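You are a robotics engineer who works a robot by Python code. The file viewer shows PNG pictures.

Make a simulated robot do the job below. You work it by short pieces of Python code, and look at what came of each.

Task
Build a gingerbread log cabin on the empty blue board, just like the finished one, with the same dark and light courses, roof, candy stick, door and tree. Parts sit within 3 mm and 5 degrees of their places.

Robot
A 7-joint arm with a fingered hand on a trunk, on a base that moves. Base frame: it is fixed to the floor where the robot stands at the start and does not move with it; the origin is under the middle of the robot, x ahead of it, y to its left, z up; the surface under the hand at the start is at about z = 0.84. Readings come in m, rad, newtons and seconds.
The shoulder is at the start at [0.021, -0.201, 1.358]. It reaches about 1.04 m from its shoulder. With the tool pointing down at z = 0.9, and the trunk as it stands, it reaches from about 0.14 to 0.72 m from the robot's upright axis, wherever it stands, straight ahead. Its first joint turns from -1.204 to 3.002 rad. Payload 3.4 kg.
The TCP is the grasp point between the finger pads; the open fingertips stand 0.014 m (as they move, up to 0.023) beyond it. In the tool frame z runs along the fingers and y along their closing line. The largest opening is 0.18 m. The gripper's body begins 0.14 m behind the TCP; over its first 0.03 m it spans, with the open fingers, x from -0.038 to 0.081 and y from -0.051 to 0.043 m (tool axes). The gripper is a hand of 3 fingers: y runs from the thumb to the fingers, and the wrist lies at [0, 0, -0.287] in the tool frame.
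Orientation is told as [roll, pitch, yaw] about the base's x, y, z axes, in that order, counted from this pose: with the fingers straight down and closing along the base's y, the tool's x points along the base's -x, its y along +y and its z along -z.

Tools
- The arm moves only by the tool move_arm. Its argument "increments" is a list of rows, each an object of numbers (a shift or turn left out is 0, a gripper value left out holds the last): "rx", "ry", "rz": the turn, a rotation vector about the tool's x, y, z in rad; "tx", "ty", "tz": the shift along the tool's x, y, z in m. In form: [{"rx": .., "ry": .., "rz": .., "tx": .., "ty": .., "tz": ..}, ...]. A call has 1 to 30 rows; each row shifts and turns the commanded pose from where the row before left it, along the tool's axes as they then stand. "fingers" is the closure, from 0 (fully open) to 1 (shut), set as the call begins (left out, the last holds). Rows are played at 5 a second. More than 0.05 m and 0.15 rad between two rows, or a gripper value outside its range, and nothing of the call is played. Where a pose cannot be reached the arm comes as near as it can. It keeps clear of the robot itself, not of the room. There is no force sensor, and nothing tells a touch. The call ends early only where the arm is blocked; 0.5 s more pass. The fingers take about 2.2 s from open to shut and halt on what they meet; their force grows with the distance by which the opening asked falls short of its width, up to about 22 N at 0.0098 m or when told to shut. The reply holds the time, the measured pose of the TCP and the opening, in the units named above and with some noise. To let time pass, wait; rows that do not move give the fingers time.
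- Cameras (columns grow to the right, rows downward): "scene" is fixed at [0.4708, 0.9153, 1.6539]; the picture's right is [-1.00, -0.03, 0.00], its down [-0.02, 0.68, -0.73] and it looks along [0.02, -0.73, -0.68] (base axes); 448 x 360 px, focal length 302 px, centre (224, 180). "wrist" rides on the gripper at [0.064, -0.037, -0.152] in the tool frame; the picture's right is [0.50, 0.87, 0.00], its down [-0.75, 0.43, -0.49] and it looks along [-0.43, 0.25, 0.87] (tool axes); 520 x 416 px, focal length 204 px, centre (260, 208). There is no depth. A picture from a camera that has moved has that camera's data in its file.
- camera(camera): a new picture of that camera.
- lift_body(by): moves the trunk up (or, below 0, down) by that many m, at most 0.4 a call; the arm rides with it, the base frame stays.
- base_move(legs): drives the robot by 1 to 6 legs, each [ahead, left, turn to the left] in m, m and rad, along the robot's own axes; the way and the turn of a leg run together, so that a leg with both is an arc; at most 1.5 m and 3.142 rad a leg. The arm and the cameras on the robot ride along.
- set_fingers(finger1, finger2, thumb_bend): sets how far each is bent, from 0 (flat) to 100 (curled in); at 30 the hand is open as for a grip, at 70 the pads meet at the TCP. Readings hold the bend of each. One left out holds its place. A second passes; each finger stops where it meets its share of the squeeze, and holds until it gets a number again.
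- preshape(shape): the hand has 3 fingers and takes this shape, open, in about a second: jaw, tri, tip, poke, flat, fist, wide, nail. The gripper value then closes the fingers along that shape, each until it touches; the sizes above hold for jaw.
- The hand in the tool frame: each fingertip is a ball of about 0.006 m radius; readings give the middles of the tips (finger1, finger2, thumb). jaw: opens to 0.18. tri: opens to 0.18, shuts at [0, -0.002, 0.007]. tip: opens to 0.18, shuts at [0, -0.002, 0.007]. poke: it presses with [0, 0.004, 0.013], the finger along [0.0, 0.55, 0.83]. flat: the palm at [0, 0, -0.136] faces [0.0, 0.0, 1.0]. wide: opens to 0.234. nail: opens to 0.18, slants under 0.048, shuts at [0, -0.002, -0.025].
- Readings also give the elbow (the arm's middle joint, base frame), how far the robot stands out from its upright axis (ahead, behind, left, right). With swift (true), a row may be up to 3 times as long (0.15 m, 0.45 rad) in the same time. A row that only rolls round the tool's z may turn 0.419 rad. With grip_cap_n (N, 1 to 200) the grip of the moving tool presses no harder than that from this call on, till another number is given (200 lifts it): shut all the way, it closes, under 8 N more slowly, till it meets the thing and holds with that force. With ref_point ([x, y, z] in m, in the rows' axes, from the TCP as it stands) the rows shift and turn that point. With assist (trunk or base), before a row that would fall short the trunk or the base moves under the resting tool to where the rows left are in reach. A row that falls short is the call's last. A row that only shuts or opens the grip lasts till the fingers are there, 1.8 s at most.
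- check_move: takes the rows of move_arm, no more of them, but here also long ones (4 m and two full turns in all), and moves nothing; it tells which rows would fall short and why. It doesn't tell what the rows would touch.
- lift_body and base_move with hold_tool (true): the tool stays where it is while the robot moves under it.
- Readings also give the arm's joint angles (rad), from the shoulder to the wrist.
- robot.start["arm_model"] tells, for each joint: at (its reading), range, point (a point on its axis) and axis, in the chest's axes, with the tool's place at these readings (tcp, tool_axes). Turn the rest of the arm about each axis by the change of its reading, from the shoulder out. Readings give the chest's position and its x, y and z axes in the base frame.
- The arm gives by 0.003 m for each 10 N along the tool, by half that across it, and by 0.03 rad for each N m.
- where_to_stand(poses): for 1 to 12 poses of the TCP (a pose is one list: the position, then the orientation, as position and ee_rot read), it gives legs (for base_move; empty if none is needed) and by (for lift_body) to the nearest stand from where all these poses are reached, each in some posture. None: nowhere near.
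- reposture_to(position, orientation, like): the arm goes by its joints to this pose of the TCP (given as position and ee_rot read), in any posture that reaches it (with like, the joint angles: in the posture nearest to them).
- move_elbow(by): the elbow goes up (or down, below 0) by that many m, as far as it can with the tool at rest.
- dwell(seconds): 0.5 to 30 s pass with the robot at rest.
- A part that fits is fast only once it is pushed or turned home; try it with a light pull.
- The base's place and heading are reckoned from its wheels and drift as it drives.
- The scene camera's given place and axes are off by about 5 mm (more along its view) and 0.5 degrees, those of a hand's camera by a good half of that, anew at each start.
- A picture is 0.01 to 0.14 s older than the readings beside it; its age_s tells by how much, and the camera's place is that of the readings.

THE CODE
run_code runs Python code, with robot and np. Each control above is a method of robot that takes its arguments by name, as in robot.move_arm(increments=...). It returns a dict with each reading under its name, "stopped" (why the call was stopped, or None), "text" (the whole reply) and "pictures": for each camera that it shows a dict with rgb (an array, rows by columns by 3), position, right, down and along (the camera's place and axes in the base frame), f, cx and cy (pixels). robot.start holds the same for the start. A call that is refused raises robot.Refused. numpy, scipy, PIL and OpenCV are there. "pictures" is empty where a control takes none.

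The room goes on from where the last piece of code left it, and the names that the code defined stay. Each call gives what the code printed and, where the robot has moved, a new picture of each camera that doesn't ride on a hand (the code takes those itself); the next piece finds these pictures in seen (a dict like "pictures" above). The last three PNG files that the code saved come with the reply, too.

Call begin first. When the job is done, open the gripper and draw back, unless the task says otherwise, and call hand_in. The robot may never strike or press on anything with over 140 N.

Request:
begin()

```text
The code runs in /workdir/runs/start0.
clock: 0.0
position: [0.3135, -0.5706, 1.1626]
ee_rot: [0.003, 0.001, 0.001]
width: 0.1799
shape: jaw
bend: [30.0, 30.0, 30.0]
fingertips: [[0.0829, 0.0484, 0.0069], [-0.083, 0.0482, 0.0067], [-0.0004, -0.0964, 0.0067]]
joint angles: [1.155, 1.876, -0.972, 2.138, 1.775, -1.672, -1.262]
elbow: [-0.0546, -0.577, 1.4108]
trunk travel left (down, up): [-0.464, 0.079]
robot x, y, heading: [-0.0007, 0.0012, -0.003]
stands out: [0.405, 0.257, 0.237, 0.675]
chest position: [0.0028, -0.009, 1.3572]
chest axes: [[1.0, 0.0, -0.004], [0.0, 1.0, 0.0064], [0.004, -0.0064, 1.0]]
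at 0 s; pictures: scene
```

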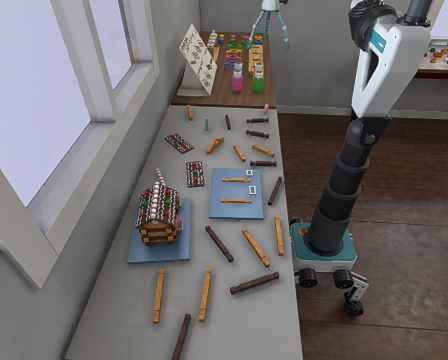

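```python
from PIL import Image
import cv2, json
print(robot.start.keys())
print(robot.start['arm_model'])
r=robot.camera(camera='scene')
p=r['pictures']['scene']
print({k:v for k,v in p.items() if k!='rgb'})
Image.fromarray(p['rgb']).crop((110,90,320,360)).resize((210*5,270*5),Image.BICUBIC).save('s.png')
r=robot.camera(camera='wrist')
p=r['pictures']['wrist']
print({k:v for k,v in p.items() if k!='rgb'})
Image.fromarray(p['rgb']).resize((1040,832),Image.BICUBIC).save('w.png')
print(r['text'])
```

```text
dict_keys(['stopped', 'text', 'clock', 'position', 'ee_rot', 'width', 'shape', 'bend', 'fingertips', 'joint angles', 'elbow', 'trunk travel left (down, up)', 'robot x, y, heading', 'stands out', 'chest position', 'chest axes', 'pictures', 'arm_model'])
{'at': [1.15541, 1.87553, -0.9718, 2.13838, 1.77413, -1.6722, -1.26205], 'range': [[-1.15192, 2.96706], [-0.40143, 2.56563], [-2.56563, 2.56563], [0.03491, 2.51327], [-2.86234, 2.86234], [-2.00713, 2.00713], [-3.00197, 3.00197]], 'point': [[0.019, -0.1174, 0.0013], [0.019, -0.1923, 0.0018], [-0.0127, -0.3023, 0.0165], [-0.0563, -0.567, 0.0571], [0.0603, -0.5624, 0.0754], [0.3093, -0.5521, 0.1007], [0.3095, -0.5528, 0.0457]], 'axis': [[0.0, -1.0, 0.0064], [-0.4028, -0.0058, -0.9153], [-0.2746, -0.9531, 0.1269], [-0.1596, 0.1753, 0.9715], [0.9472, 0.3045, 0.1007], [0.3047, -0.9524, 0.014], [0.0038, -0.0135, -0.9999]], 'slides': [False, False, False, False, False, False, False], 'tcp': [0.3104, -0.556, -0.1865], 'tool_axes': [[-1.0, -0.001, -0.0038], [-0.0009, 0.9999, -0.0135], [0.0038, -0.0135, -0.9999]]}
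{'position': array([0.4708, 0.9153, 1.6539]), 'right': array([-0.9996, -0.029 ,  0.    ]), 'down': array([-0.0198,  0.6825, -0.7306]), 'along': array([ 0.0212, -0.7303, -0.6828]), 'f': 301.8, 'cx': 224.0, 'cy': 180.0, 'age_s': 0.085}
{'position': array([ 0.2502, -0.6086,  1.314 ]), 'right': array([-5.007e-01,  8.656e-01,  2.000e-04]), 'down': array([0.7536, 0.4357, 0.4921]), 'along': array([ 0.4258,  0.2466, -0.8706]), 'f': 203.7, 'cx': 260.0, 'cy': 208.0, 'age_s': 0.086}
taken
at 0 s; pictures: s.png, w.png
```

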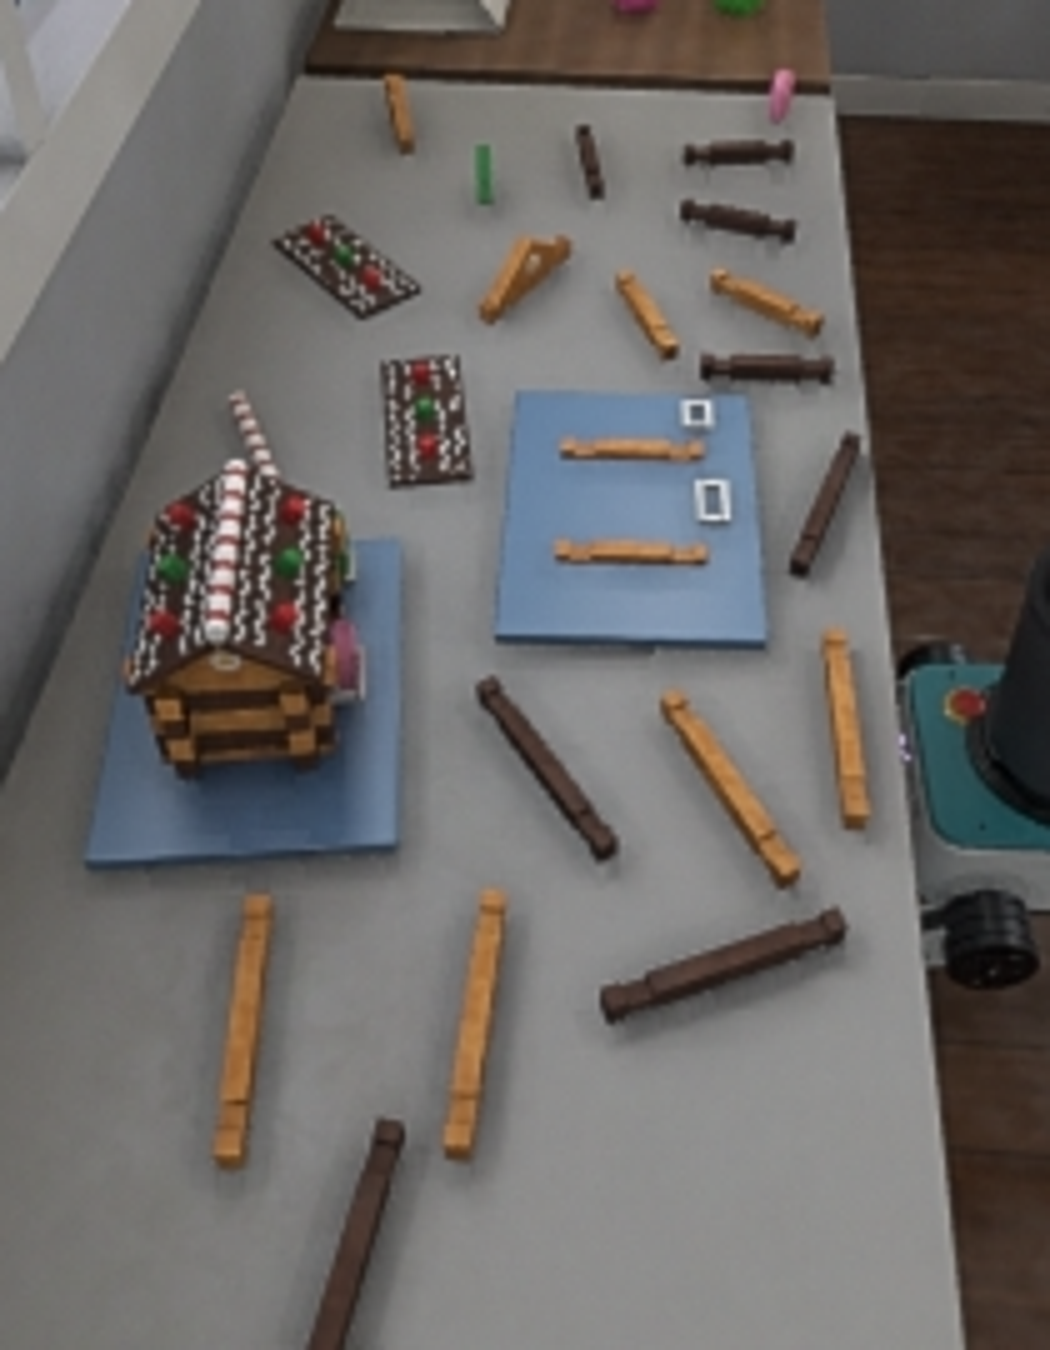

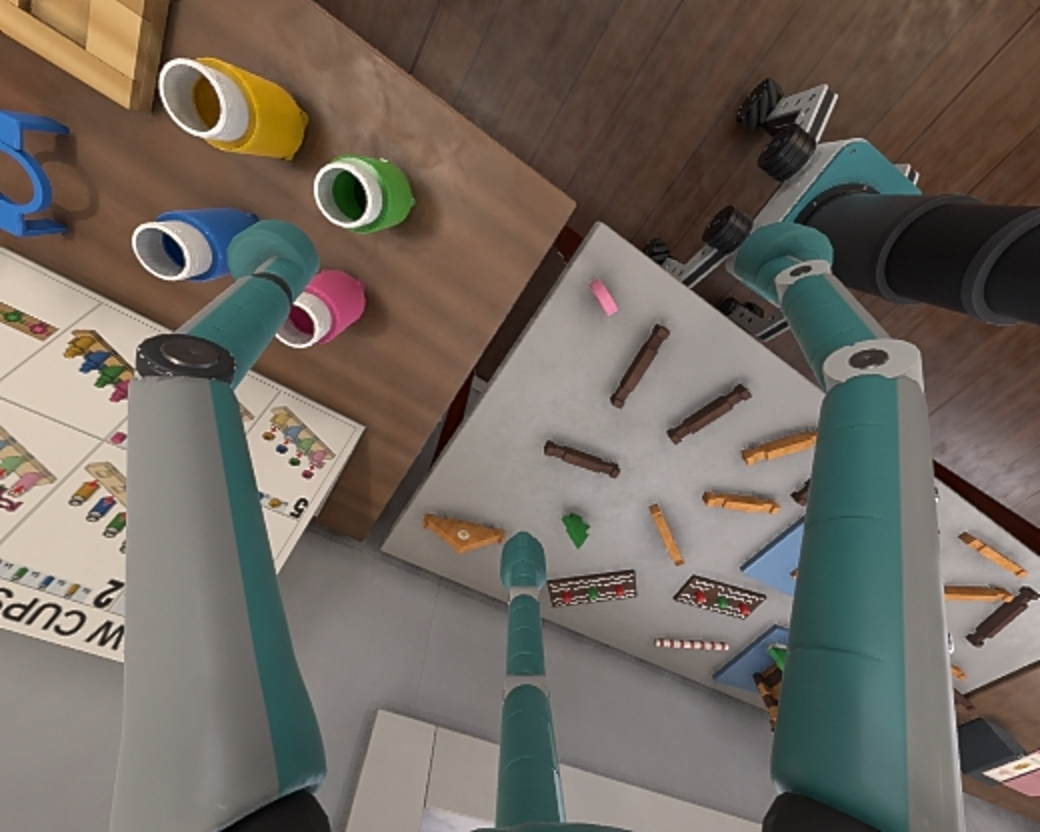

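```python
import pickle
from scipy.spatial.transform import Rotation as Rot
np.set_printoptions(precision=4,suppress=True,linewidth=160)
R0=np.diag([-1.,1,-1])
def rpy2R(e): return Rot.from_euler('xyz',e).as_matrix()@R0
def R2rpy(R): return Rot.from_matrix(R@R0.T).as_euler('xyz')
def Ryaw(a): return rpy2R([0,0,a])
ST={'r':robot.start}
def upd(r):
    ST['r']=r
    if r.get('stopped'): print('STOPPED:',r['stopped'])
    return r
def cur():
    r=ST['r']; return np.array(r['position']),rpy2R(r['ee_rot'])
CMD={'p':np.array(robot.start['position']),'R':rpy2R(robot.start['ee_rot'])}
def rows_to(p0,Ra,p1,Rb,step=0.04,astep=0.13):
    rv=Rot.from_matrix(Ra.T@Rb).as_rotvec()
    n=max(1,int(np.ceil(max(np.linalg.norm(p1-p0)/step,np.linalg.norm(rv)/astep))))
    rows=[];R=Ra.copy();d=(p1-p0)/n
    for i in range(n):
        t=R.T@d; w=rv/n
        rows.append(dict(tx=float(t[0]),ty=float(t[1]),tz=float(t[2]),rx=float(w[0]),ry=float(w[1]),rz=float(w[2])))
        R=R@Rot.from_rotvec(w).as_matrix()
    return rows
PICS={}
def shot(name,cam='wrist',save=True,scale=2):
    r=robot.camera(camera=cam); p=r['pictures'][cam]; p=dict(p)
    p['tcp']=np.array(r['position']) if 'position' in r else None
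    p['rpy']=np.array(r['ee_rot']) if 'ee_rot' in r else None
    p['read']={k:v for k,v in r.items() if k!='pictures'}
    PICS[name]=p
    if save:
        im=Image.fromarray(p['rgb']); im.resize((im.width*scale,im.height*scale),Image.BICUBIC).save(name+'.png')
    return p
def ray(p,u,v):
    d=p['along']+p['right']*(u-p['cx'])/p['f']+p['down']*(v-p['cy'])/p['f']
    return np.array(p['position']),d/np.linalg.norm(d)
def onz(p,u,v,z):
    o,d=ray(p,u,v); return o+d*(z-o[2])/d[2]
def proj(p,X):
    X=np.atleast_2d(X)-p['position']
    z=X@p['along']
    return np.stack([p['cx']+p['f']*(X@p['right'])/z,p['cy']+p['f']*(X@p['down'])/z],-1)
s=robot.start['pictures']['scene']
for n,(u,v) in dict(b1=(213,168),b2=(260,169),b3=(263,218),b4=(209,217),c1=(127,262),c2=(189,259),c3=(190,198),tf=(276,109),tb=(170,105),tn=(303,360)).items(): print(n,onz(s,u,v,0.84))
r=robot.camera(camera='wrist'); print(r.keys())
p0,Ra=cur()
rows=rows_to(p0,Ra,np.array([0.45,-0.1,1.15]),Ryaw(0))
print(robot.check_move(increments=rows)['text'])
```

```text
b1 [ 0.5435 -0.0264  0.84  ]
b2 [ 0.3501 -0.0257  0.84  ]
b3 [0.3548 0.2345 0.84  ]
b4 [0.5429 0.2354 0.84  ]
c1 [0.7821 0.4207 0.84  ]
c2 [0.5937 0.4047 0.84  ]
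c3 [0.6194 0.1463 0.84  ]
tf [ 0.2376 -0.5118  0.84  ]
tb [ 0.8036 -0.5375  0.84  ]
tn [0.2872 0.6746 0.84  ]
dict_keys(['stopped', 'text', 'taken', 'pictures'])
every row is in reach
fingertips at the last pose, as now bent (base frame): [[0.365, -0.051, 1.141], [0.531, -0.051, 1.141], [0.448, -0.195, 1.142]]
at 0 s; pictures: scene
```

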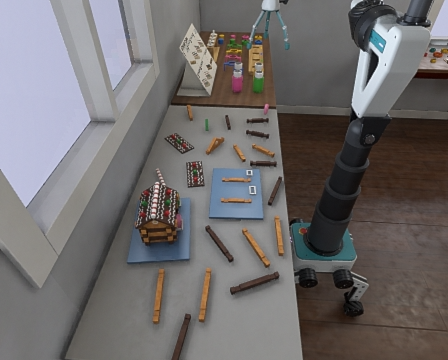

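```python
def play(rows,**kw):
    r=None
    for i in range(0,len(rows),30):
        r=upd(robot.move_arm(increments=rows[i:i+30],**kw))
        if r.get('stopped'): break
    return r
def goto(p,R=None,step=0.04,astep=0.13,verbose=True,**kw):
    p0,Ra=cur()
    if R is None: R=Ra
    p=np.array(p,float)
    r=play(rows_to(p0,Ra,p,R,step,astep),**kw)
    p1,R1=cur()
    if verbose: print('at',p1,'err mm',(p1-p)*1000,'rot err deg',np.degrees(Rot.from_matrix(R1@R.T).as_rotvec()),'w',r['width'])
    return r
def shot(name,cam='wrist',save=True,scale=2):
    r=robot.camera(camera=cam); p=dict(r['pictures'][cam])
    p['read']={k:v for k,v in ST['r'].items() if k!='pictures'}
    PICS[name]=p
    if save:
        im=Image.fromarray(p['rgb']); im.resize((im.width*scale,im.height*scale),Image.BICUBIC).save(name+'.png')
    return p
r=goto([0.45,-0.1,1.15],Ryaw(0))
print(r['text']); print(r['pictures'].keys())
shot('a1')
r=upd(robot.preshape(shape='flat')); print(r['text'])
shot('a2');
```

```text
at [ 0.4477 -0.099   1.1475] err mm [-2.3  1.  -2.5] rot err deg [ 0.1719  0.0573 -0.0001] w 0.1799
clock: 4.0
position: [0.4477, -0.099, 1.1475]
ee_rot: [0.003, 0.001, 0.0]
width: 0.1799
shape: jaw
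bend: [30.0, 30.0, 30.0]
fingertips: [[0.0829, 0.0484, 0.0069], [-0.083, 0.0482, 0.0067], [-0.0004, -0.0964, 0.0067]]
joint angles: [1.607, 0.731, -1.335, 2.229, 1.749, -1.763, -0.054]
elbow: [0.3282, -0.4335, 1.3629]
joints allow a turn about the tool's z of: [3.142, -2.967]
trunk travel left (down, up): [-0.464, 0.079]
robot x, y, heading: [-0.0007, 0.0013, -0.003]
stands out: [0.54, 0.255, 0.237, 0.515]
chest position: [0.0051, -0.0063, 1.3473]
chest axes: [[1.0, 0.0, -0.0071], [0.0, 1.0, 0.0039], [0.0071, -0.0039, 1.0]]
dict_keys([])
clock: 4.9
position: [0.4475, -0.099, 1.1476]
ee_rot: [0.003, 0.001, 0.001]
width: 0.0002
shape: flat
bend: [67.0, 68.0, 0.0]
fingertips: [[0.0008, 0.0087, 0.0209], [-0.0037, -0.0011, 0.0212], [-0.0001, 0.0739, -0.0155]]
joint angles: [1.607, 0.731, -1.335, 2.229, 1.749, -1.763, -0.054]
elbow: [0.3295, -0.4327, 1.3669]
trunk travel left (down, up): [-0.453, 0.089]
robot x, y, heading: [-0.0007, 0.0012, -0.003]
stands out: [0.495, 0.255, 0.237, 0.515]
chest position: [0.0051, -0.0062, 1.3473]
chest axes: [[1.0, 0.0, -0.007], [0.0, 1.0, 0.0038], [0.007, -0.0038, 1.0]]
at 5 s; pictures: scene, a1.png, a2.png
```

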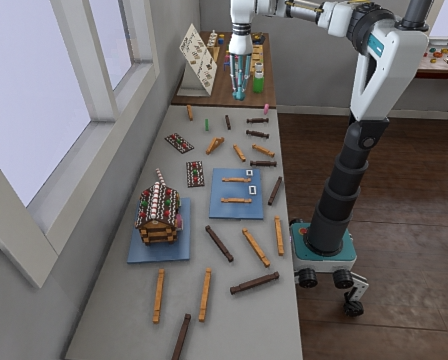

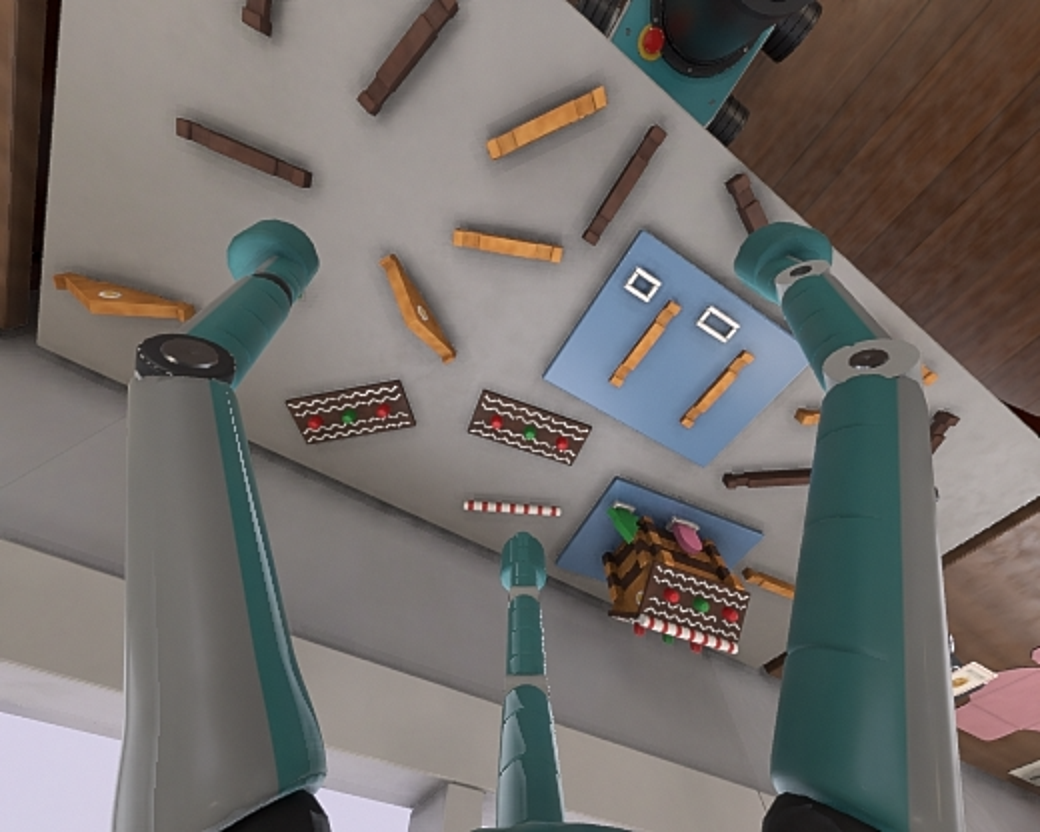

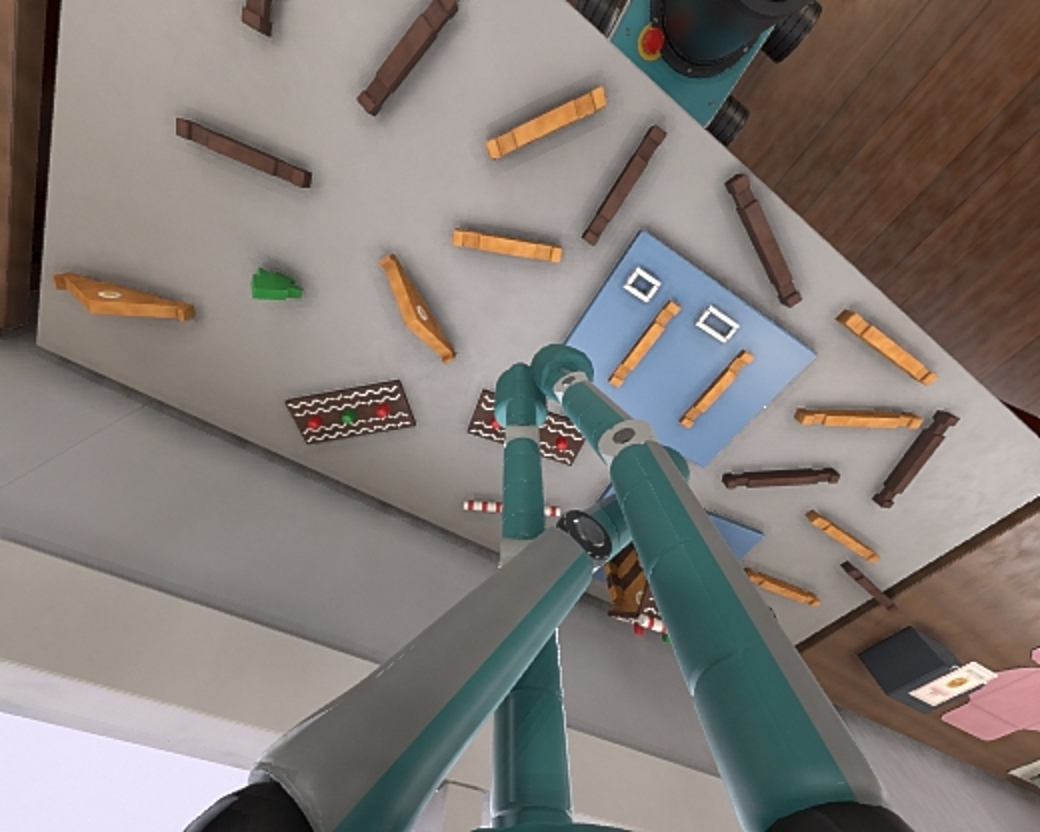

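```python
r=upd(robot.preshape(shape='jaw'))
r=upd(robot.set_fingers(finger1=0,finger2=0,thumb_bend=0)); print(r['text'])
shot('a3')
for i in range(3):
    r=goto([0.45,-0.1,1.15],Ryaw(0))
for i in range(4):
    r=upd(robot.dwell(seconds=0.5)); print(r['position'],r['ee_rot'])
    p=robot.camera(camera='wrist')['pictures']['wrist']; print('  ',p['position'],p['right'],p['along'])
```

```text
clock: 7.8
position: [0.4456, -0.0995, 1.149]
ee_rot: [0.003, 0.001, 0.001]
width: 0.2236
shape: fingers
bend: [0.0, 0.0, 0.0]
fingertips: [[0.119, 0.0693, -0.0146], [-0.1194, 0.0695, -0.0152], [-0.0005, -0.1369, -0.0152]]
joint angles: [1.609, 0.735, -1.333, 2.231, 1.751, -1.763, -0.056]
elbow: [0.3279, -0.4346, 1.3643]
trunk travel left (down, up): [-0.453, 0.089]
robot x, y, heading: [-0.0007, 0.0012, -0.003]
stands out: [0.578, 0.255, 0.237, 0.516]
chest position: [0.0051, -0.0062, 1.3473]
chest axes: [[1.0, 0.0, -0.0071], [0.0, 1.0, 0.0038], [0.0071, -0.0038, 1.0]]
at [ 0.4516 -0.1008  1.1485] err mm [ 1.6 -0.8 -1.5] rot err deg [-0.4011  0.2292  0.0008] w 0.2236
at [ 0.4505 -0.0998  1.151 ] err mm [0.5 0.2 1. ] rot err deg [ 0.0575 -0.2291  0.1147] w 0.2236
at [ 0.4503 -0.1     1.1509] err mm [0.3 0.  0.9] rot err deg [ 0.1721 -0.229   0.1149] w 0.2236
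[0.4503, -0.1, 1.1508] [0.003, -0.004, 0.002]
   [ 0.3859 -0.1353  1.3011] [-0.5016  0.865   0.0007] [ 0.4291  0.2495 -0.8681]
[0.4503, -0.1, 1.1508] [0.003, -0.004, 0.002]
   [ 0.3859 -0.1353  1.3011] [-0.5016  0.8651  0.0007] [ 0.4292  0.2495 -0.8681]
[0.4503, -0.1, 1.1508] [0.003, -0.004, 0.002]
   [ 0.3859 -0.1353  1.3011] [-0.5017  0.865   0.0007] [ 0.4292  0.2496 -0.8681]
[0.4503, -0.1, 1.1508] [0.003, -0.004, 0.002]
   [ 0.3859 -0.1352  1.3011] [-0.5017  0.865   0.0007] [ 0.4292  0.2496 -0.8681]
at 11 s; pictures: scene, a3.png
```

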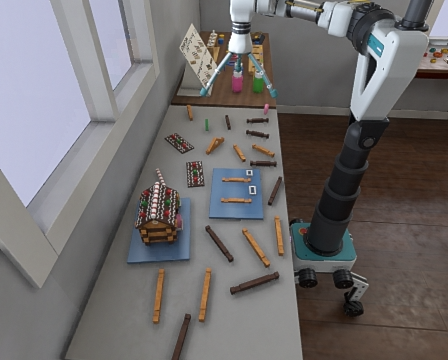

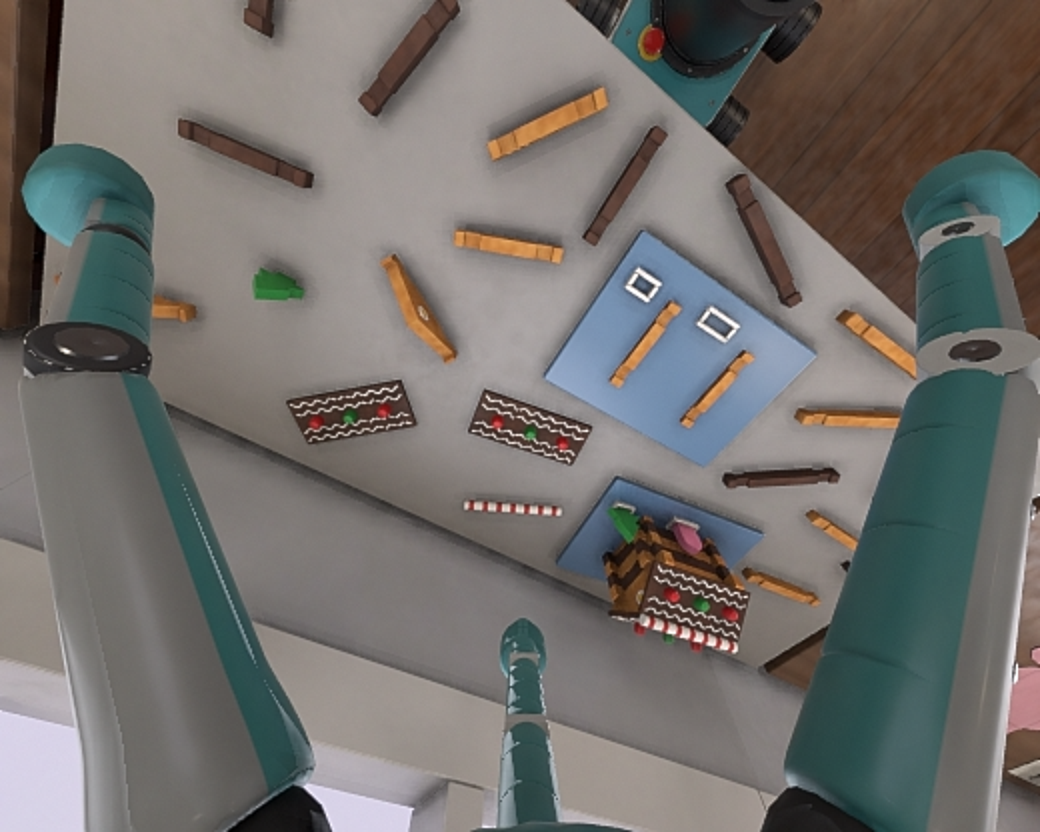

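```python
def chk(p,R):
    p0,Ra=cur()
    rows=rows_to(p0,Ra,np.array(p,float),R,step=0.1,astep=0.3)
    return robot.check_move(increments=rows)['text']
def safe_goto(p,R,**kw):
    t=chk(p,R)
    if not t.startswith('every row'):
        print('NOT REACHABLE',t); return None
    return goto(p,R,**kw)
poses=[([0.42,0.0,1.08],[0,0,0]),([0.40,0.10,1.05],[0,0,-0.52]),([0.45,0.15,1.08],[0,0,-1.2]),([0.5,0.05,1.08],[0,0.3,-0.5]),([0.40,0.12,1.03],[0,0.45,-0.52]),([0.45,0.0,1.08],[0,0,0.6]),([0.5,0.05,1.08],[0,0,1.3]),([0.5,0.05,1.1],[0,0,2.0])]
for i,(p,e) in enumerate(poses):
    r=safe_goto(p,rpy2R(e))
    if r is None: continue
    upd(robot.dwell(seconds=0.5))
    print(ST['r']['joint angles'],ST['r']['elbow'])
    shot('c%d'%i,save=False)
def sheet(names,fn,cols=3,scale=1):
    ims=[PICS[n]['rgb'] for n in names if n in PICS]
    while len(ims)%cols: ims.append(np.zeros_like(ims[0]))
    im=Image.fromarray(np.vstack([np.hstack(ims[i:i+cols]) for i in range(0,len(ims),cols)]))
    if scale!=1: im=im.resize((int(im.width*scale),int(im.height*scale)),Image.BICUBIC)
    im.save(fn)
sheet(['c%d'%i for i in range(8)],'sheet.png')
```

```text
at [0.4188 0.0004 1.0797] err mm [-1.2  0.4 -0.3] rot err deg [-0.4009  0.2867 -0.0563] w 0.2237
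[1.513, 0.504, -1.454, 2.231, 1.585, -1.679, 0.154] [0.3729, -0.3576, 1.3307]
at [0.4009 0.1004 1.0501] err mm [0.9 0.4 0.1] rot err deg [-0.0782 -0.0212 -0.0573] w 0.2237
[1.466, 0.248, -1.508, 2.105, 1.497, -1.658, 0.799] [0.403, -0.2631, 1.3123]
at [0.4504 0.1501 1.0801] err mm [0.4 0.1 0.1] rot err deg [-0.0414  0.1069 -0.1719] w 0.2237
[1.484, 0.112, -1.463, 1.852, 1.51, -1.691, 1.367] [0.4103, -0.2127, 1.3296]
at [0.4999 0.0509 1.079 ] err mm [-0.1  0.9 -1. ] rot err deg [ 0.3912 -0.0825  0.053 ] w 0.2237
[1.4, 0.351, -1.312, 1.703, 1.721, -1.702, 0.293] [0.3888, -0.3026, 1.3046]
at [0.4005 0.1194 1.0321] err mm [ 0.5 -0.6  2.1] rot err deg [-0.2436 -0.3227  0.1966] w 0.2237
[1.286, 0.3, -1.353, 1.845, 1.737, -1.569, 0.475] [0.3852, -0.2857, 1.2564]
at [0.4491 0.0007 1.0784] err mm [-0.9  0.7 -1.6] rot err deg [ 0.3012  0.067  -0.057 ] w 0.2237
[1.428, 0.487, -1.388, 2.145, 1.52, -1.737, -0.529] [0.3739, -0.3526, 1.31]
at [0.5008 0.0501 1.0798] err mm [ 0.8  0.1 -0.2] rot err deg [-0.1717 -0.1902  0.0002] w 0.2237
[1.471, 0.333, -1.424, 1.906, 1.508, -1.714, -1.311] [0.3955, -0.2959, 1.3222]
at [0.5001 0.0499 1.1002] err mm [ 0.1 -0.1  0.2] rot err deg [0.1801 0.0195 0.0572] w 0.2237
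[1.497, 0.333, -1.396, 1.902, 1.548, -1.735, -2.011] [0.3951, -0.2968, 1.3339]
at 29 s; pictures: scene, sheet.png
```

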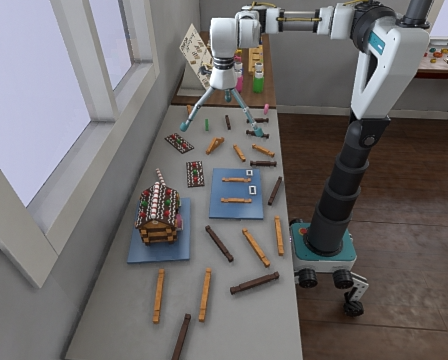

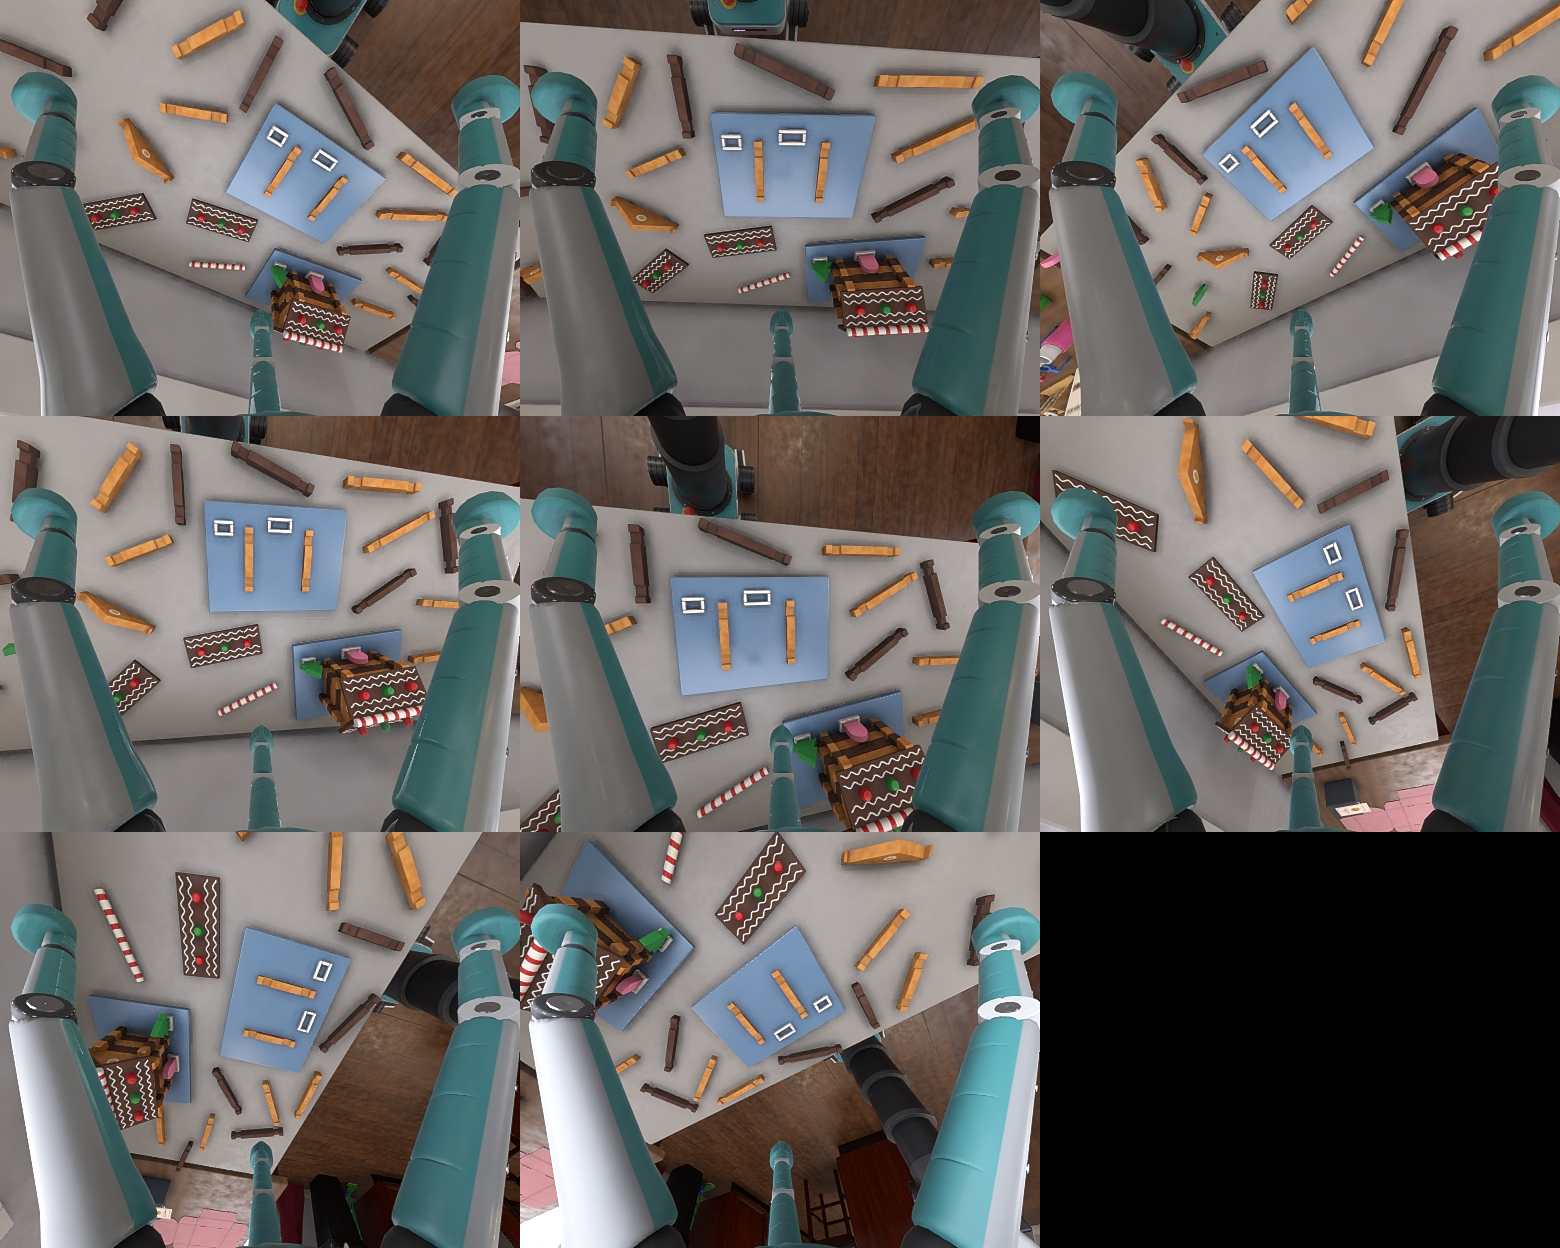

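```python
from scipy.optimize import least_squares
import itertools
def camRt(p):
    R=np.stack([p['right'],p['down'],p['along']],1); U,_,Vt=np.linalg.svd(R); return U@Vt,np.array(p['position'],float)
def ortho(p,z,x0,x1,y0,y1,res=0.0005,cal=None):
    # image rows: x decreasing (robot at bottom), cols: y decreasing
    xs=np.arange(x1,x0,-res); ys=np.arange(y1,y0,-res)
    X,Y=np.meshgrid(xs,ys,indexing='ij')
    P=np.stack([X.ravel(),Y.ravel(),np.full(X.size,z)],1)
    uv=projc(p,P,cal).reshape(*X.shape,2).astype(np.float32)
    return cv2.remap(p['rgb'],uv[...,0],uv[...,1],cv2.INTER_CUBIC),xs,ys
CAL=np.zeros(10)
def camc(p,cal=None):
    cal=CAL if cal is None else cal
    R,t=camRt(p)
    if p['f']>250: return R,t
    return R@Rot.from_rotvec(cal[3:6]).as_matrix(), t+R@cal[:3]
def projc(p,X,cal=None):
    cal=CAL if cal is None else cal
    if p['f']>250: cal=np.zeros(10)
    R,t=camc(p,cal); Y=(np.atleast_2d(X)-t)@R
    z=np.maximum(Y[:,2:3],1e-3)
    n=Y[:,:2]/z; r2=(n**2).sum(1,keepdims=True)
    n=n*(1+cal[7]*np.minimum(r2,4))
    return n*p['f']*(1+cal[6])+np.array([p['cx']-0.5+cal[8],p['cy']-0.5+cal[9]])
def rayc(p,u,v,cal=None):
    cal=CAL if cal is None else cal
    if p['f']>250: cal=np.zeros(10)
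    R,t=camc(p,cal)
    nd=(np.array([u,v])-np.array([p['cx']-0.5+cal[8],p['cy']-0.5+cal[9]]))/(p['f']*(1+cal[6])); n=nd.copy()
    for _ in range(8): n=nd/(1+cal[7]*(n@n))
    d=R@np.array([n[0],n[1],1]); return t,d/np.linalg.norm(d)
def onzc(p,u,v,z,cal=None):
    o,d=rayc(p,u,v,cal); return o+d*(z-o[2])/d[2]
def tri(obs,cal=None):
    A=np.zeros((3,3));b=np.zeros(3)
    for n,u,v in obs:
        o,d=rayc(PICS[n],u,v,cal); M=np.eye(3)-np.outer(d,d); A+=M;b+=M@o
    X=np.linalg.solve(A,b)
    return X,[float(np.linalg.norm(projc(PICS[n],X,cal)[0]-[u,v])) for n,u,v in obs]
names=['a3']+['c%d'%i for i in range(8)]
def blue_mask(rgb):
    f=rgb.astype(float); return (f[...,2]-f[...,0]>35)&(f[...,2]-f[...,1]>12)
# board corners via line fits
def board_corners(n,z=0.845):
    p=PICS[n]; m=blue_mask(p['rgb']).astype(np.uint8)
    k,lab=cv2.connectedComponents(m)
    c=projc(p,[0.50,0.11,z])[0].astype(int); l=lab[c[1],c[0]]
    cs,_=cv2.findContours((lab==l).astype(np.uint8),cv2.RETR_EXTERNAL,cv2.CHAIN_APPROX_NONE)
    c=max(cs,key=len); ap=cv2.approxPolyDP(c,5,True)[:,0]
    return ap
for n in names:
    ap=board_corners(n); print(n,[tuple(np.round(onzc(PICS[n],u,v,0.845)[:2],3)) for u,v in ap])
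```

```text
a3 [(np.float64(0.358), np.float64(-0.006)), (np.float64(0.546), np.float64(-0.004)), (np.float64(0.547), np.float64(0.253)), (np.float64(0.36), np.float64(0.25))]
c0 [(np.float64(0.358), np.float64(-0.006)), (np.float64(0.546), np.float64(-0.009)), (np.float64(0.551), np.float64(0.251)), (np.float64(0.36), np.float64(0.251))]
c1 [(np.float64(0.358), np.float64(-0.01)), (np.float64(0.548), np.float64(-0.011)), (np.float64(0.547), np.float64(0.251)), (np.float64(0.36), np.float64(0.249))]
c2 [(np.float64(0.361), np.float64(0.248)), (np.float64(0.357), np.float64(-0.011)), (np.float64(0.543), np.float64(-0.014)), (np.float64(0.549), np.float64(0.246))]
c3 [(np.float64(0.356), np.float64(-0.01)), (np.float64(0.545), np.float64(-0.008)), (np.float64(0.545), np.float64(0.251)), (np.float64(0.358), np.float64(0.251))]
c4 [(np.float64(0.357), np.float64(-0.011)), (np.float64(0.546), np.float64(-0.014)), (np.float64(0.548), np.float64(0.249)), (np.float64(0.36), np.float64(0.25))]
c5 [(np.float64(0.356), np.float64(-0.007)), (np.float64(0.544), np.float64(-0.01)), (np.float64(0.547), np.float64(0.249)), (np.float64(0.361), np.float64(0.252))]
c6 [(np.float64(0.542), np.float64(-0.011)), (np.float64(0.544), np.float64(0.248)), (np.float64(0.357), np.float64(0.25)), (np.float64(0.354), np.float64(-0.009))]
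c7 [(np.float64(0.543), np.float64(-0.013)), (np.float64(0.545), np.float64(0.244)), (np.float64(0.356), np.float64(0.249)), (np.float64(0.353), np.float64(-0.01))]
at 29 s; pictures: none, as the robot has not moved
```

```python
# finger mask for the spread hand (pixels that belong to the hand)
FM=np.zeros((416,520),np.uint8)
cv2.fillPoly(FM,[np.array([(0,65),(80,65),(85,190),(165,385),(175,416),(0,416)]),np.array([(445,70),(520,70),(520,416),(385,416),(388,380),(450,185)]),np.array([(245,305),(278,305),(290,416),(240,416)])],1)
def patch(p,X,half=0.016,res=0.0005,cal=None):
    g=np.arange(-half,half+1e-9,res); A,B=np.meshgrid(g,g,indexing='ij')
    P=np.stack([X[0]+A.ravel(),X[1]+B.ravel(),np.full(A.size,X[2])],1)
    uv=projc(p,P,cal).reshape(*A.shape,2).astype(np.float32)
    if uv.min()<2 or uv[...,0].max()>517 or uv[...,1].max()>413: return None
    if FM[uv[...,1].astype(int),uv[...,0].astype(int)].any(): return None
    return cv2.remap(p['rgb'].astype(np.float32),uv[...,0],uv[...,1],cv2.INTER_CUBIC)
def match(ref,big):
    s=cv2.matchTemplate(big,ref,cv2.TM_CCOEFF_NORMED)
    _,mx,_,(j,i)=cv2.minMaxLoc(s)
    if i in(0,s.shape[0]-1) or j in(0,s.shape[1]-1): return None
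    di=0.5*(s[i-1,j]-s[i+1,j])/(s[i-1,j]-2*s[i,j]+s[i+1,j]); dj=0.5*(s[i,j-1]-s[i,j+1])/(s[i,j-1]-2*s[i,j]+s[i,j+1])
    return i+di-(s.shape[0]-1)/2,j+dj-(s.shape[1]-1)/2,mx
im,xs,ys=ortho(PICS['c3'],0.843,0.22,0.85,-0.35,0.5,0.0007)
Image.fromarray(im).save('o.png')
print(im.shape)
```

```text
(900, 1215, 3)
at 29 s; pictures: o.png
```

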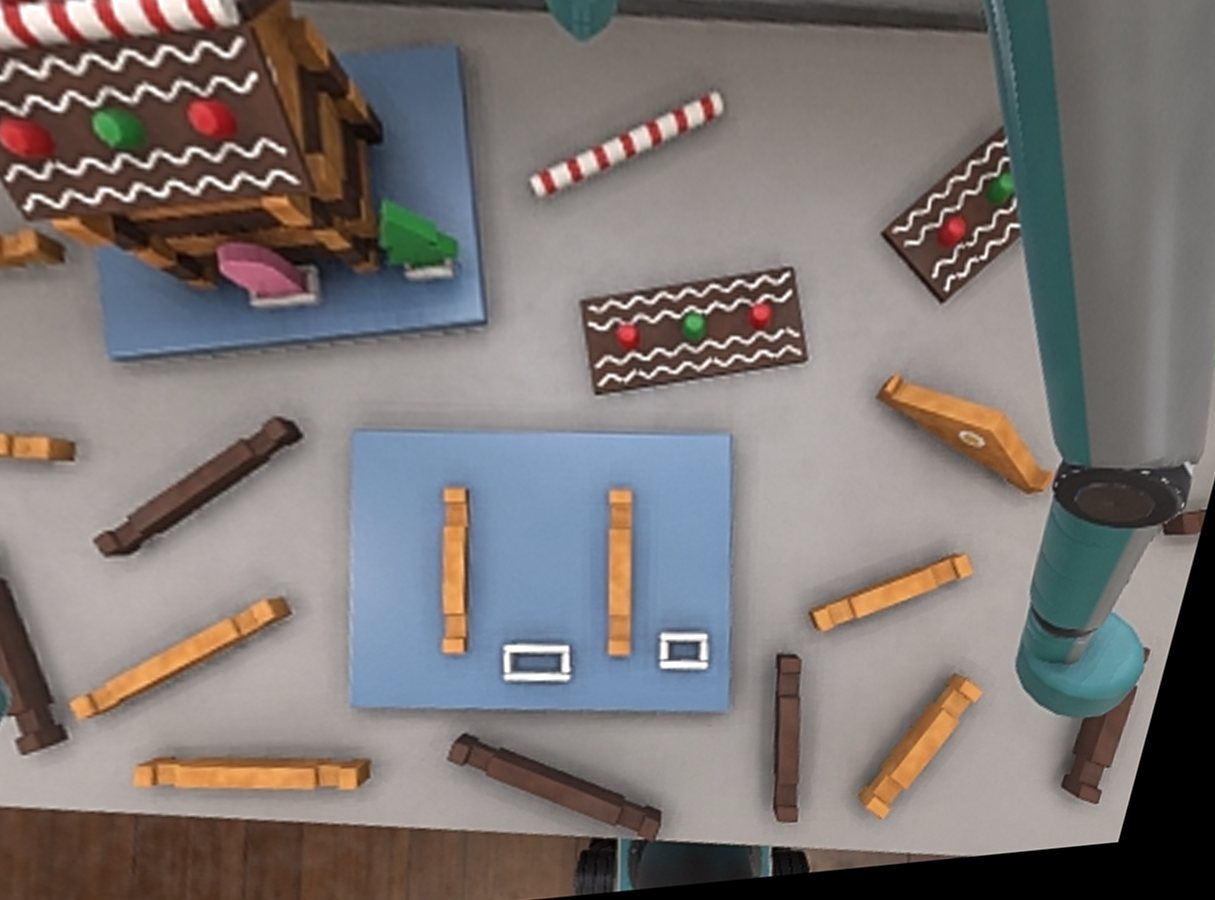

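```python
pts=[(351,431),(731,435),(729,712),(351,707),(536,662),(683,651),(590,310),(785,277),(798,352),(603,384),(660,370),(730,355),(660,295),(730,285),(541,187),(714,103),(628,145),(893,234),(943,291),(456,493),(455,647),(621,497),(619,648),(487,322),(110,358),(457,47)]
X0=np.array([[0.85-r*0.0007,0.5-c*0.0007,0.843] for c,r in pts])
refo=[projc(PICS['c3'],X)[0] for X in X0]
def collect(Xs,cal,names,search=0.008,thr=0.8):
    obs=[]
    for k,X in enumerate(Xs):
        ref=patch(PICS['c3'],X,half=0.014,cal=cal)
        if ref is None: continue
        for n in names:
            big=patch(PICS[n],X,half=0.014+search,cal=cal)
            if big is None: continue
            m=match(ref,big)
            if m is None or m[2]<thr: continue
            uv=projc(PICS[n],X+np.array([m[0],m[1],0])*0.0005,cal)[0]
            obs.append((k,n,uv))
    return obs
def BA(Xs,obs,cal0,free):
    def unpack(x):
        cal=cal0.copy(); cal[free]=x[:len(free)]; return cal,x[len(free):].reshape(-1,3)
    def res(x):
        cal,X=unpack(x); out=[]
        for n in set(o[1] for o in obs):
            oo=[o for o in obs if o[1]==n]
            out.append((projc(PICS[n],X[[o[0] for o in oo]],cal)-np.array([o[2] for o in oo])).ravel())
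        out.append((X-Xs).ravel()*1.0)
        return np.concatenate(out)
    s=least_squares(res,np.r_[cal0[free],Xs.ravel()],loss='soft_l1',f_scale=0.3,x_scale='jac')
    cal,X=unpack(s.x); r=s.fun[:-Xs.size]
    J=s.jac; C=np.linalg.pinv(J.T@J)*np.mean(r**2)
    return cal,X,np.sqrt(np.mean(r**2)),np.median(abs(r)),np.sqrt(np.diag(C))[:len(free)]
Xs=X0.copy(); cal=np.zeros(10)
for it in range(3):
    obs=collect(Xs,cal,names,search=0.008 if it==0 else 0.004)
    cal,Xs,rms,med,sd=BA(Xs,obs,cal,list(range(6))); print(len(obs),cal,rms,med)
print(sd)
for free in ([0,1,2,3,4,5,6],[0,1,2,3,4,5,6,7],list(range(10))):
    c2,X2,rms,med,sd=BA(Xs,obs,cal,free); print(c2,rms,med,sd)
print(Xs); print(X2)
```

```text
197 [-0.0033  0.0013  0.0004  0.002   0.0053 -0.0065  0.      0.      0.      0.    ] 0.20099203177376915 0.12530038363469487
205 [-0.0033  0.0012  0.0004  0.0018  0.0055 -0.0066  0.      0.      0.      0.    ] 0.20626601553860593 0.1225593287332174
205 [-0.0033  0.0012  0.0004  0.0018  0.0055 -0.0066  0.      0.      0.      0.    ] 0.2080436185996276 0.1199400944109641
[0.0003 0.0003 0.0003 0.0008 0.0007 0.0006]
[-0.0034  0.0011  0.0003  0.0017  0.0056 -0.0066  0.0005  0.      0.      0.    ] 0.20807813993287916 0.1193440433046078 [0.0003 0.0004 0.0007 0.0008 0.0007 0.0006 0.0018]
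[-0.0033  0.0011  0.0009  0.0016  0.0055 -0.0066 -0.0008 -0.0013  0.      0.    ] 0.2077762157694959 0.11778826502380468 [0.0003 0.0004 0.001  0.0008 0.0007 0.0006 0.0024 0.0016]
[-0.0031  0.0007  0.0007  0.0022  0.0063 -0.0071 -0.0011 -0.0013  0.3164 -0.3998] 0.2061128656373468 0.11551406726536584 [0.0003 0.0004 0.0011 0.001  0.0011 0.0007 0.0025 0.0016 0.2471 0.2057]
[[ 0.546   0.2473  0.8542]
 [ 0.5442 -0.0129  0.855 ]
 [ 0.3559 -0.0118  0.8539]
 [ 0.3575  0.2456  0.8529]
 [ 0.3922  0.1184  0.861 ]
 [ 0.3993  0.0202  0.8637]
 [ 0.6303  0.085   0.8501]
 [ 0.6532 -0.0482  0.8507]
 [ 0.6019 -0.0577  0.8496]
 [ 0.5793  0.0758  0.8494]
 [ 0.5889  0.0364  0.8504]
 [ 0.5995 -0.0115  0.8504]
 [ 0.64    0.0368  0.8504]
 [ 0.6469 -0.0104  0.8507]
 [ 0.7116  0.1176  0.8533]
 [ 0.7694  0.0012  0.8535]
 [ 0.7402  0.0589  0.8535]
 [ 0.6843 -0.1218  0.8482]
 [ 0.6452 -0.1566  0.8487]
 [ 0.5033  0.1705  0.8641]
 [ 0.4018  0.171   0.8641]
 [ 0.5008  0.0618  0.8644]
 [ 0.4015  0.0625  0.8645]
 [ 0.6199  0.154   0.8531]
 [ 0.5957  0.4175  0.8511]
 [ 0.8057  0.1764  0.854 ]]
[[ 0.5459  0.2472  0.8547]
 [ 0.5443 -0.013   0.8551]
 [ 0.3559 -0.0119  0.8539]
 [ 0.3573  0.2457  0.8531]
 [ 0.3922  0.1184  0.8611]
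 [ 0.3993  0.0201  0.8638]
 [ 0.6303  0.085   0.8505]
 [ 0.6533 -0.0482  0.8511]
 [ 0.6021 -0.0578  0.8498]
 [ 0.5793  0.0758  0.8497]
 [ 0.589   0.0365  0.8507]
 [ 0.5997 -0.0116  0.8506]
 [ 0.6401  0.0368  0.8507]
 [ 0.6471 -0.0104  0.8509]
 [ 0.7117  0.1176  0.8537]
 [ 0.7695  0.0011  0.854 ]
 [ 0.7402  0.0589  0.854 ]
 [ 0.6844 -0.1217  0.8488]
 [ 0.6453 -0.1566  0.8491]
 [ 0.5033  0.1705  0.8645]
 [ 0.4017  0.171   0.8643]
 [ 0.5008  0.0618  0.8647]
 [ 0.4015  0.0625  0.8646]
 [ 0.6199  0.154   0.8535]
 [ 0.5956  0.4175  0.8517]
 [ 0.8057  0.1764  0.8546]]
at 29 s; pictures: none, as the robot has not moved
```

```python
CAL=cal.copy()
# camera in tool frame (from data)
p=PICS['c3']; Rc,tc=camRt(p); Rt=rpy2R(p['read']['ee_rot']); pt=np.array(p['read']['position'])
acc=[];acct=[]
for n in names:
    p=PICS[n]; Rc,tc=camRt(p); Rt=rpy2R(p['read']['ee_rot']); pt=np.array(p['read']['position'])
    acc.append(Rt.T@Rc); acct.append(Rt.T@(tc-pt))
RTC=Rot.from_matrix(np.array(acc)).mean().as_matrix(); TTC=np.mean(acct,0)
print(RTC,TTC,np.std(acct,0))
def look_pose(target,dist,az,el):
    # camera looks at target, heading az, tilt el from straight down; picture's down points along the heading
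    h=np.array([np.cos(az),np.sin(az),0]); zz=np.array([0,0,1.])
    al=h*np.sin(el)-zz*np.cos(el); dn=h*np.cos(el)+zz*np.sin(el); rt=np.cross(dn,al)
    Rc=np.stack([rt,dn,al],1); R=Rc@RTC.T
    pc=np.array(target)-al*dist
    return pc-R@TTC,R
def tips_at(p,R): return p+np.array(ST['r']['fingertips'])@R.T
for tgt,d,az,el in [([0.66,0.28,0.92],0.27,0.0,0.95),([0.70,0.24,0.93],0.27,1.3,0.9),([0.68,0.25,0.92],0.27,0.7,0.9)]:
    p,R=look_pose(tgt,d,az,el); print(p,R2rpy(R),'\n',tips_at(p,R),'cam',p+R@TTC,'\n',chk(p,R))
```

```text
[[ 0.5004 -0.7536 -0.4262]
 [ 0.8658  0.4358  0.246 ]
 [ 0.0004 -0.4921  0.8705]] [ 0.0627 -0.037  -0.1521] [0.0012 0.0008 0.0007]
[0.5705 0.2807 0.9698] [ 0.229  -0.3737 -0.5675] 
 [[0.5024 0.4003 0.9543]
 [0.6894 0.2811 1.0419]
 [0.5024 0.1619 0.9549]] cam [0.4404 0.28   1.0771] 
 every row is in reach
fingertips at the last pose, as now bent (base frame): [[0.503, 0.399, 0.953], [0.69, 0.28, 1.04], [0.502, 0.161, 0.954]]
[0.6761 0.1565 0.9842] [ 0.2006 -0.3314  0.7423] 
 [[0.5425 0.1221 0.9721]
 [0.7084 0.2744 1.0503]
 [0.7721 0.0584 0.9727]] cam [0.6434 0.0362 1.0978] 
 every row is in reach
fingertips at the last pose, as now bent (base frame): [[0.543, 0.121, 0.972], [0.71, 0.274, 1.049], [0.772, 0.057, 0.972]]
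[0.6131 0.1946 0.9742] [ 0.2006 -0.3314  0.1423] 
 [[0.4834 0.2417 0.9621]
 [0.7063 0.2737 1.0403]
 [0.637  0.0594 0.9627]] cam [0.5182 0.1137 1.0878] 
 every row is in reach
fingertips at the last pose, as now bent (base frame): [[0.484, 0.241, 0.961], [0.708, 0.273, 1.039], [0.637, 0.058, 0.962]]
at 29 s; pictures: scene
```

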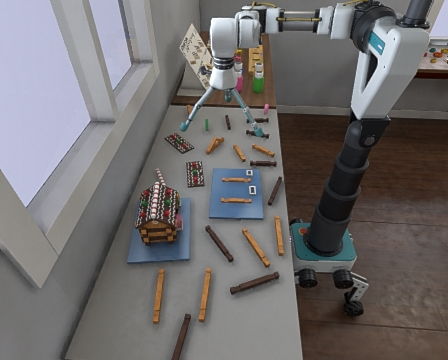

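```python
A=[];b=[]
for n in names+['a1','a2']:
    p=PICS[n]; Rc,tc=camRt(p); Rt=rpy2R(p['read']['ee_rot']); pt=np.array(p['read']['position'])
    print(n,Rt.T@(tc-pt),Rot.from_matrix(RTC.T@Rt.T@Rc).as_rotvec())
    A.append(np.hstack([Rt,np.eye(3)])); b.append(tc-pt)
x,res,_,_=np.linalg.lstsq(np.vstack(A),np.concatenate(b),rcond=None); print(x,res)
def crop(n,box,s,fn,grid=True):
    from PIL import ImageDraw
    x0,y0,x1,y1=box
    im=Image.fromarray(PICS[n]['rgb']).crop(box).resize(((x1-x0)*s,(y1-y0)*s),Image.BICUBIC)
    if grid:
        d=ImageDraw.Draw(im); st=10 if s>=5 else 20
        for x in range((x0//st+1)*st,x1,st):
            d.line([((x-x0+.5)*s,0),((x-x0+.5)*s,6)],fill='yellow'); d.text(((x-x0+.5)*s+2,6),str(x),fill='yellow')
        for y in range((y0//st+1)*st,y1,st):
            d.line([(0,(y-y0+.5)*s),(6,(y-y0+.5)*s)],fill='yellow'); d.text((8,(y-y0+.5)*s-5),str(y),fill='yellow')
    if fn: im.save(fn)
    return im
crop('c1',(275,225,425,350),6,'k1.png'); crop('c0',(235,240,385,365),6,'k2.png');crop('c5',(150,225,300,365),6,'k3.png');
```

```text
a3 [ 0.0599 -0.0363 -0.1517] [ 0.0023 -0.0006  0.0001]
c0 [ 0.0623 -0.0371 -0.1519] [-0.0027  0.      0.0008]
c1 [ 0.0633 -0.0367 -0.1534] [ 0.0003  0.001  -0.0015]
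c2 [ 0.0631 -0.0363 -0.1518] [ 0.0005 -0.0002 -0.0007]
c3 [ 0.0639 -0.0366 -0.1532] [-0.0021  0.001  -0.0002]
c4 [ 0.062  -0.0363 -0.1523] [ 0.0022  0.0006 -0.0015]
c5 [ 0.062  -0.0385 -0.1511] [-0.0003 -0.0012 -0.0018]
c6 [ 0.0635 -0.0372 -0.1515] [ 0.0003 -0.0019  0.0012]
c7 [ 0.0639 -0.038  -0.152 ] [-0.0005  0.0012  0.0036]
a1 [ 0.062  -0.0351 -0.1537] [ 0.0024 -0.0018 -0.0031]
a2 [ 0.062  -0.0352 -0.1537] [ 0.0023 -0.0019 -0.0022]
[ 0.0633 -0.0368 -0.1513  0.0012  0.0002  0.001 ] [0.]
at 29 s; pictures: k1.png, k2.png, k3.png
```

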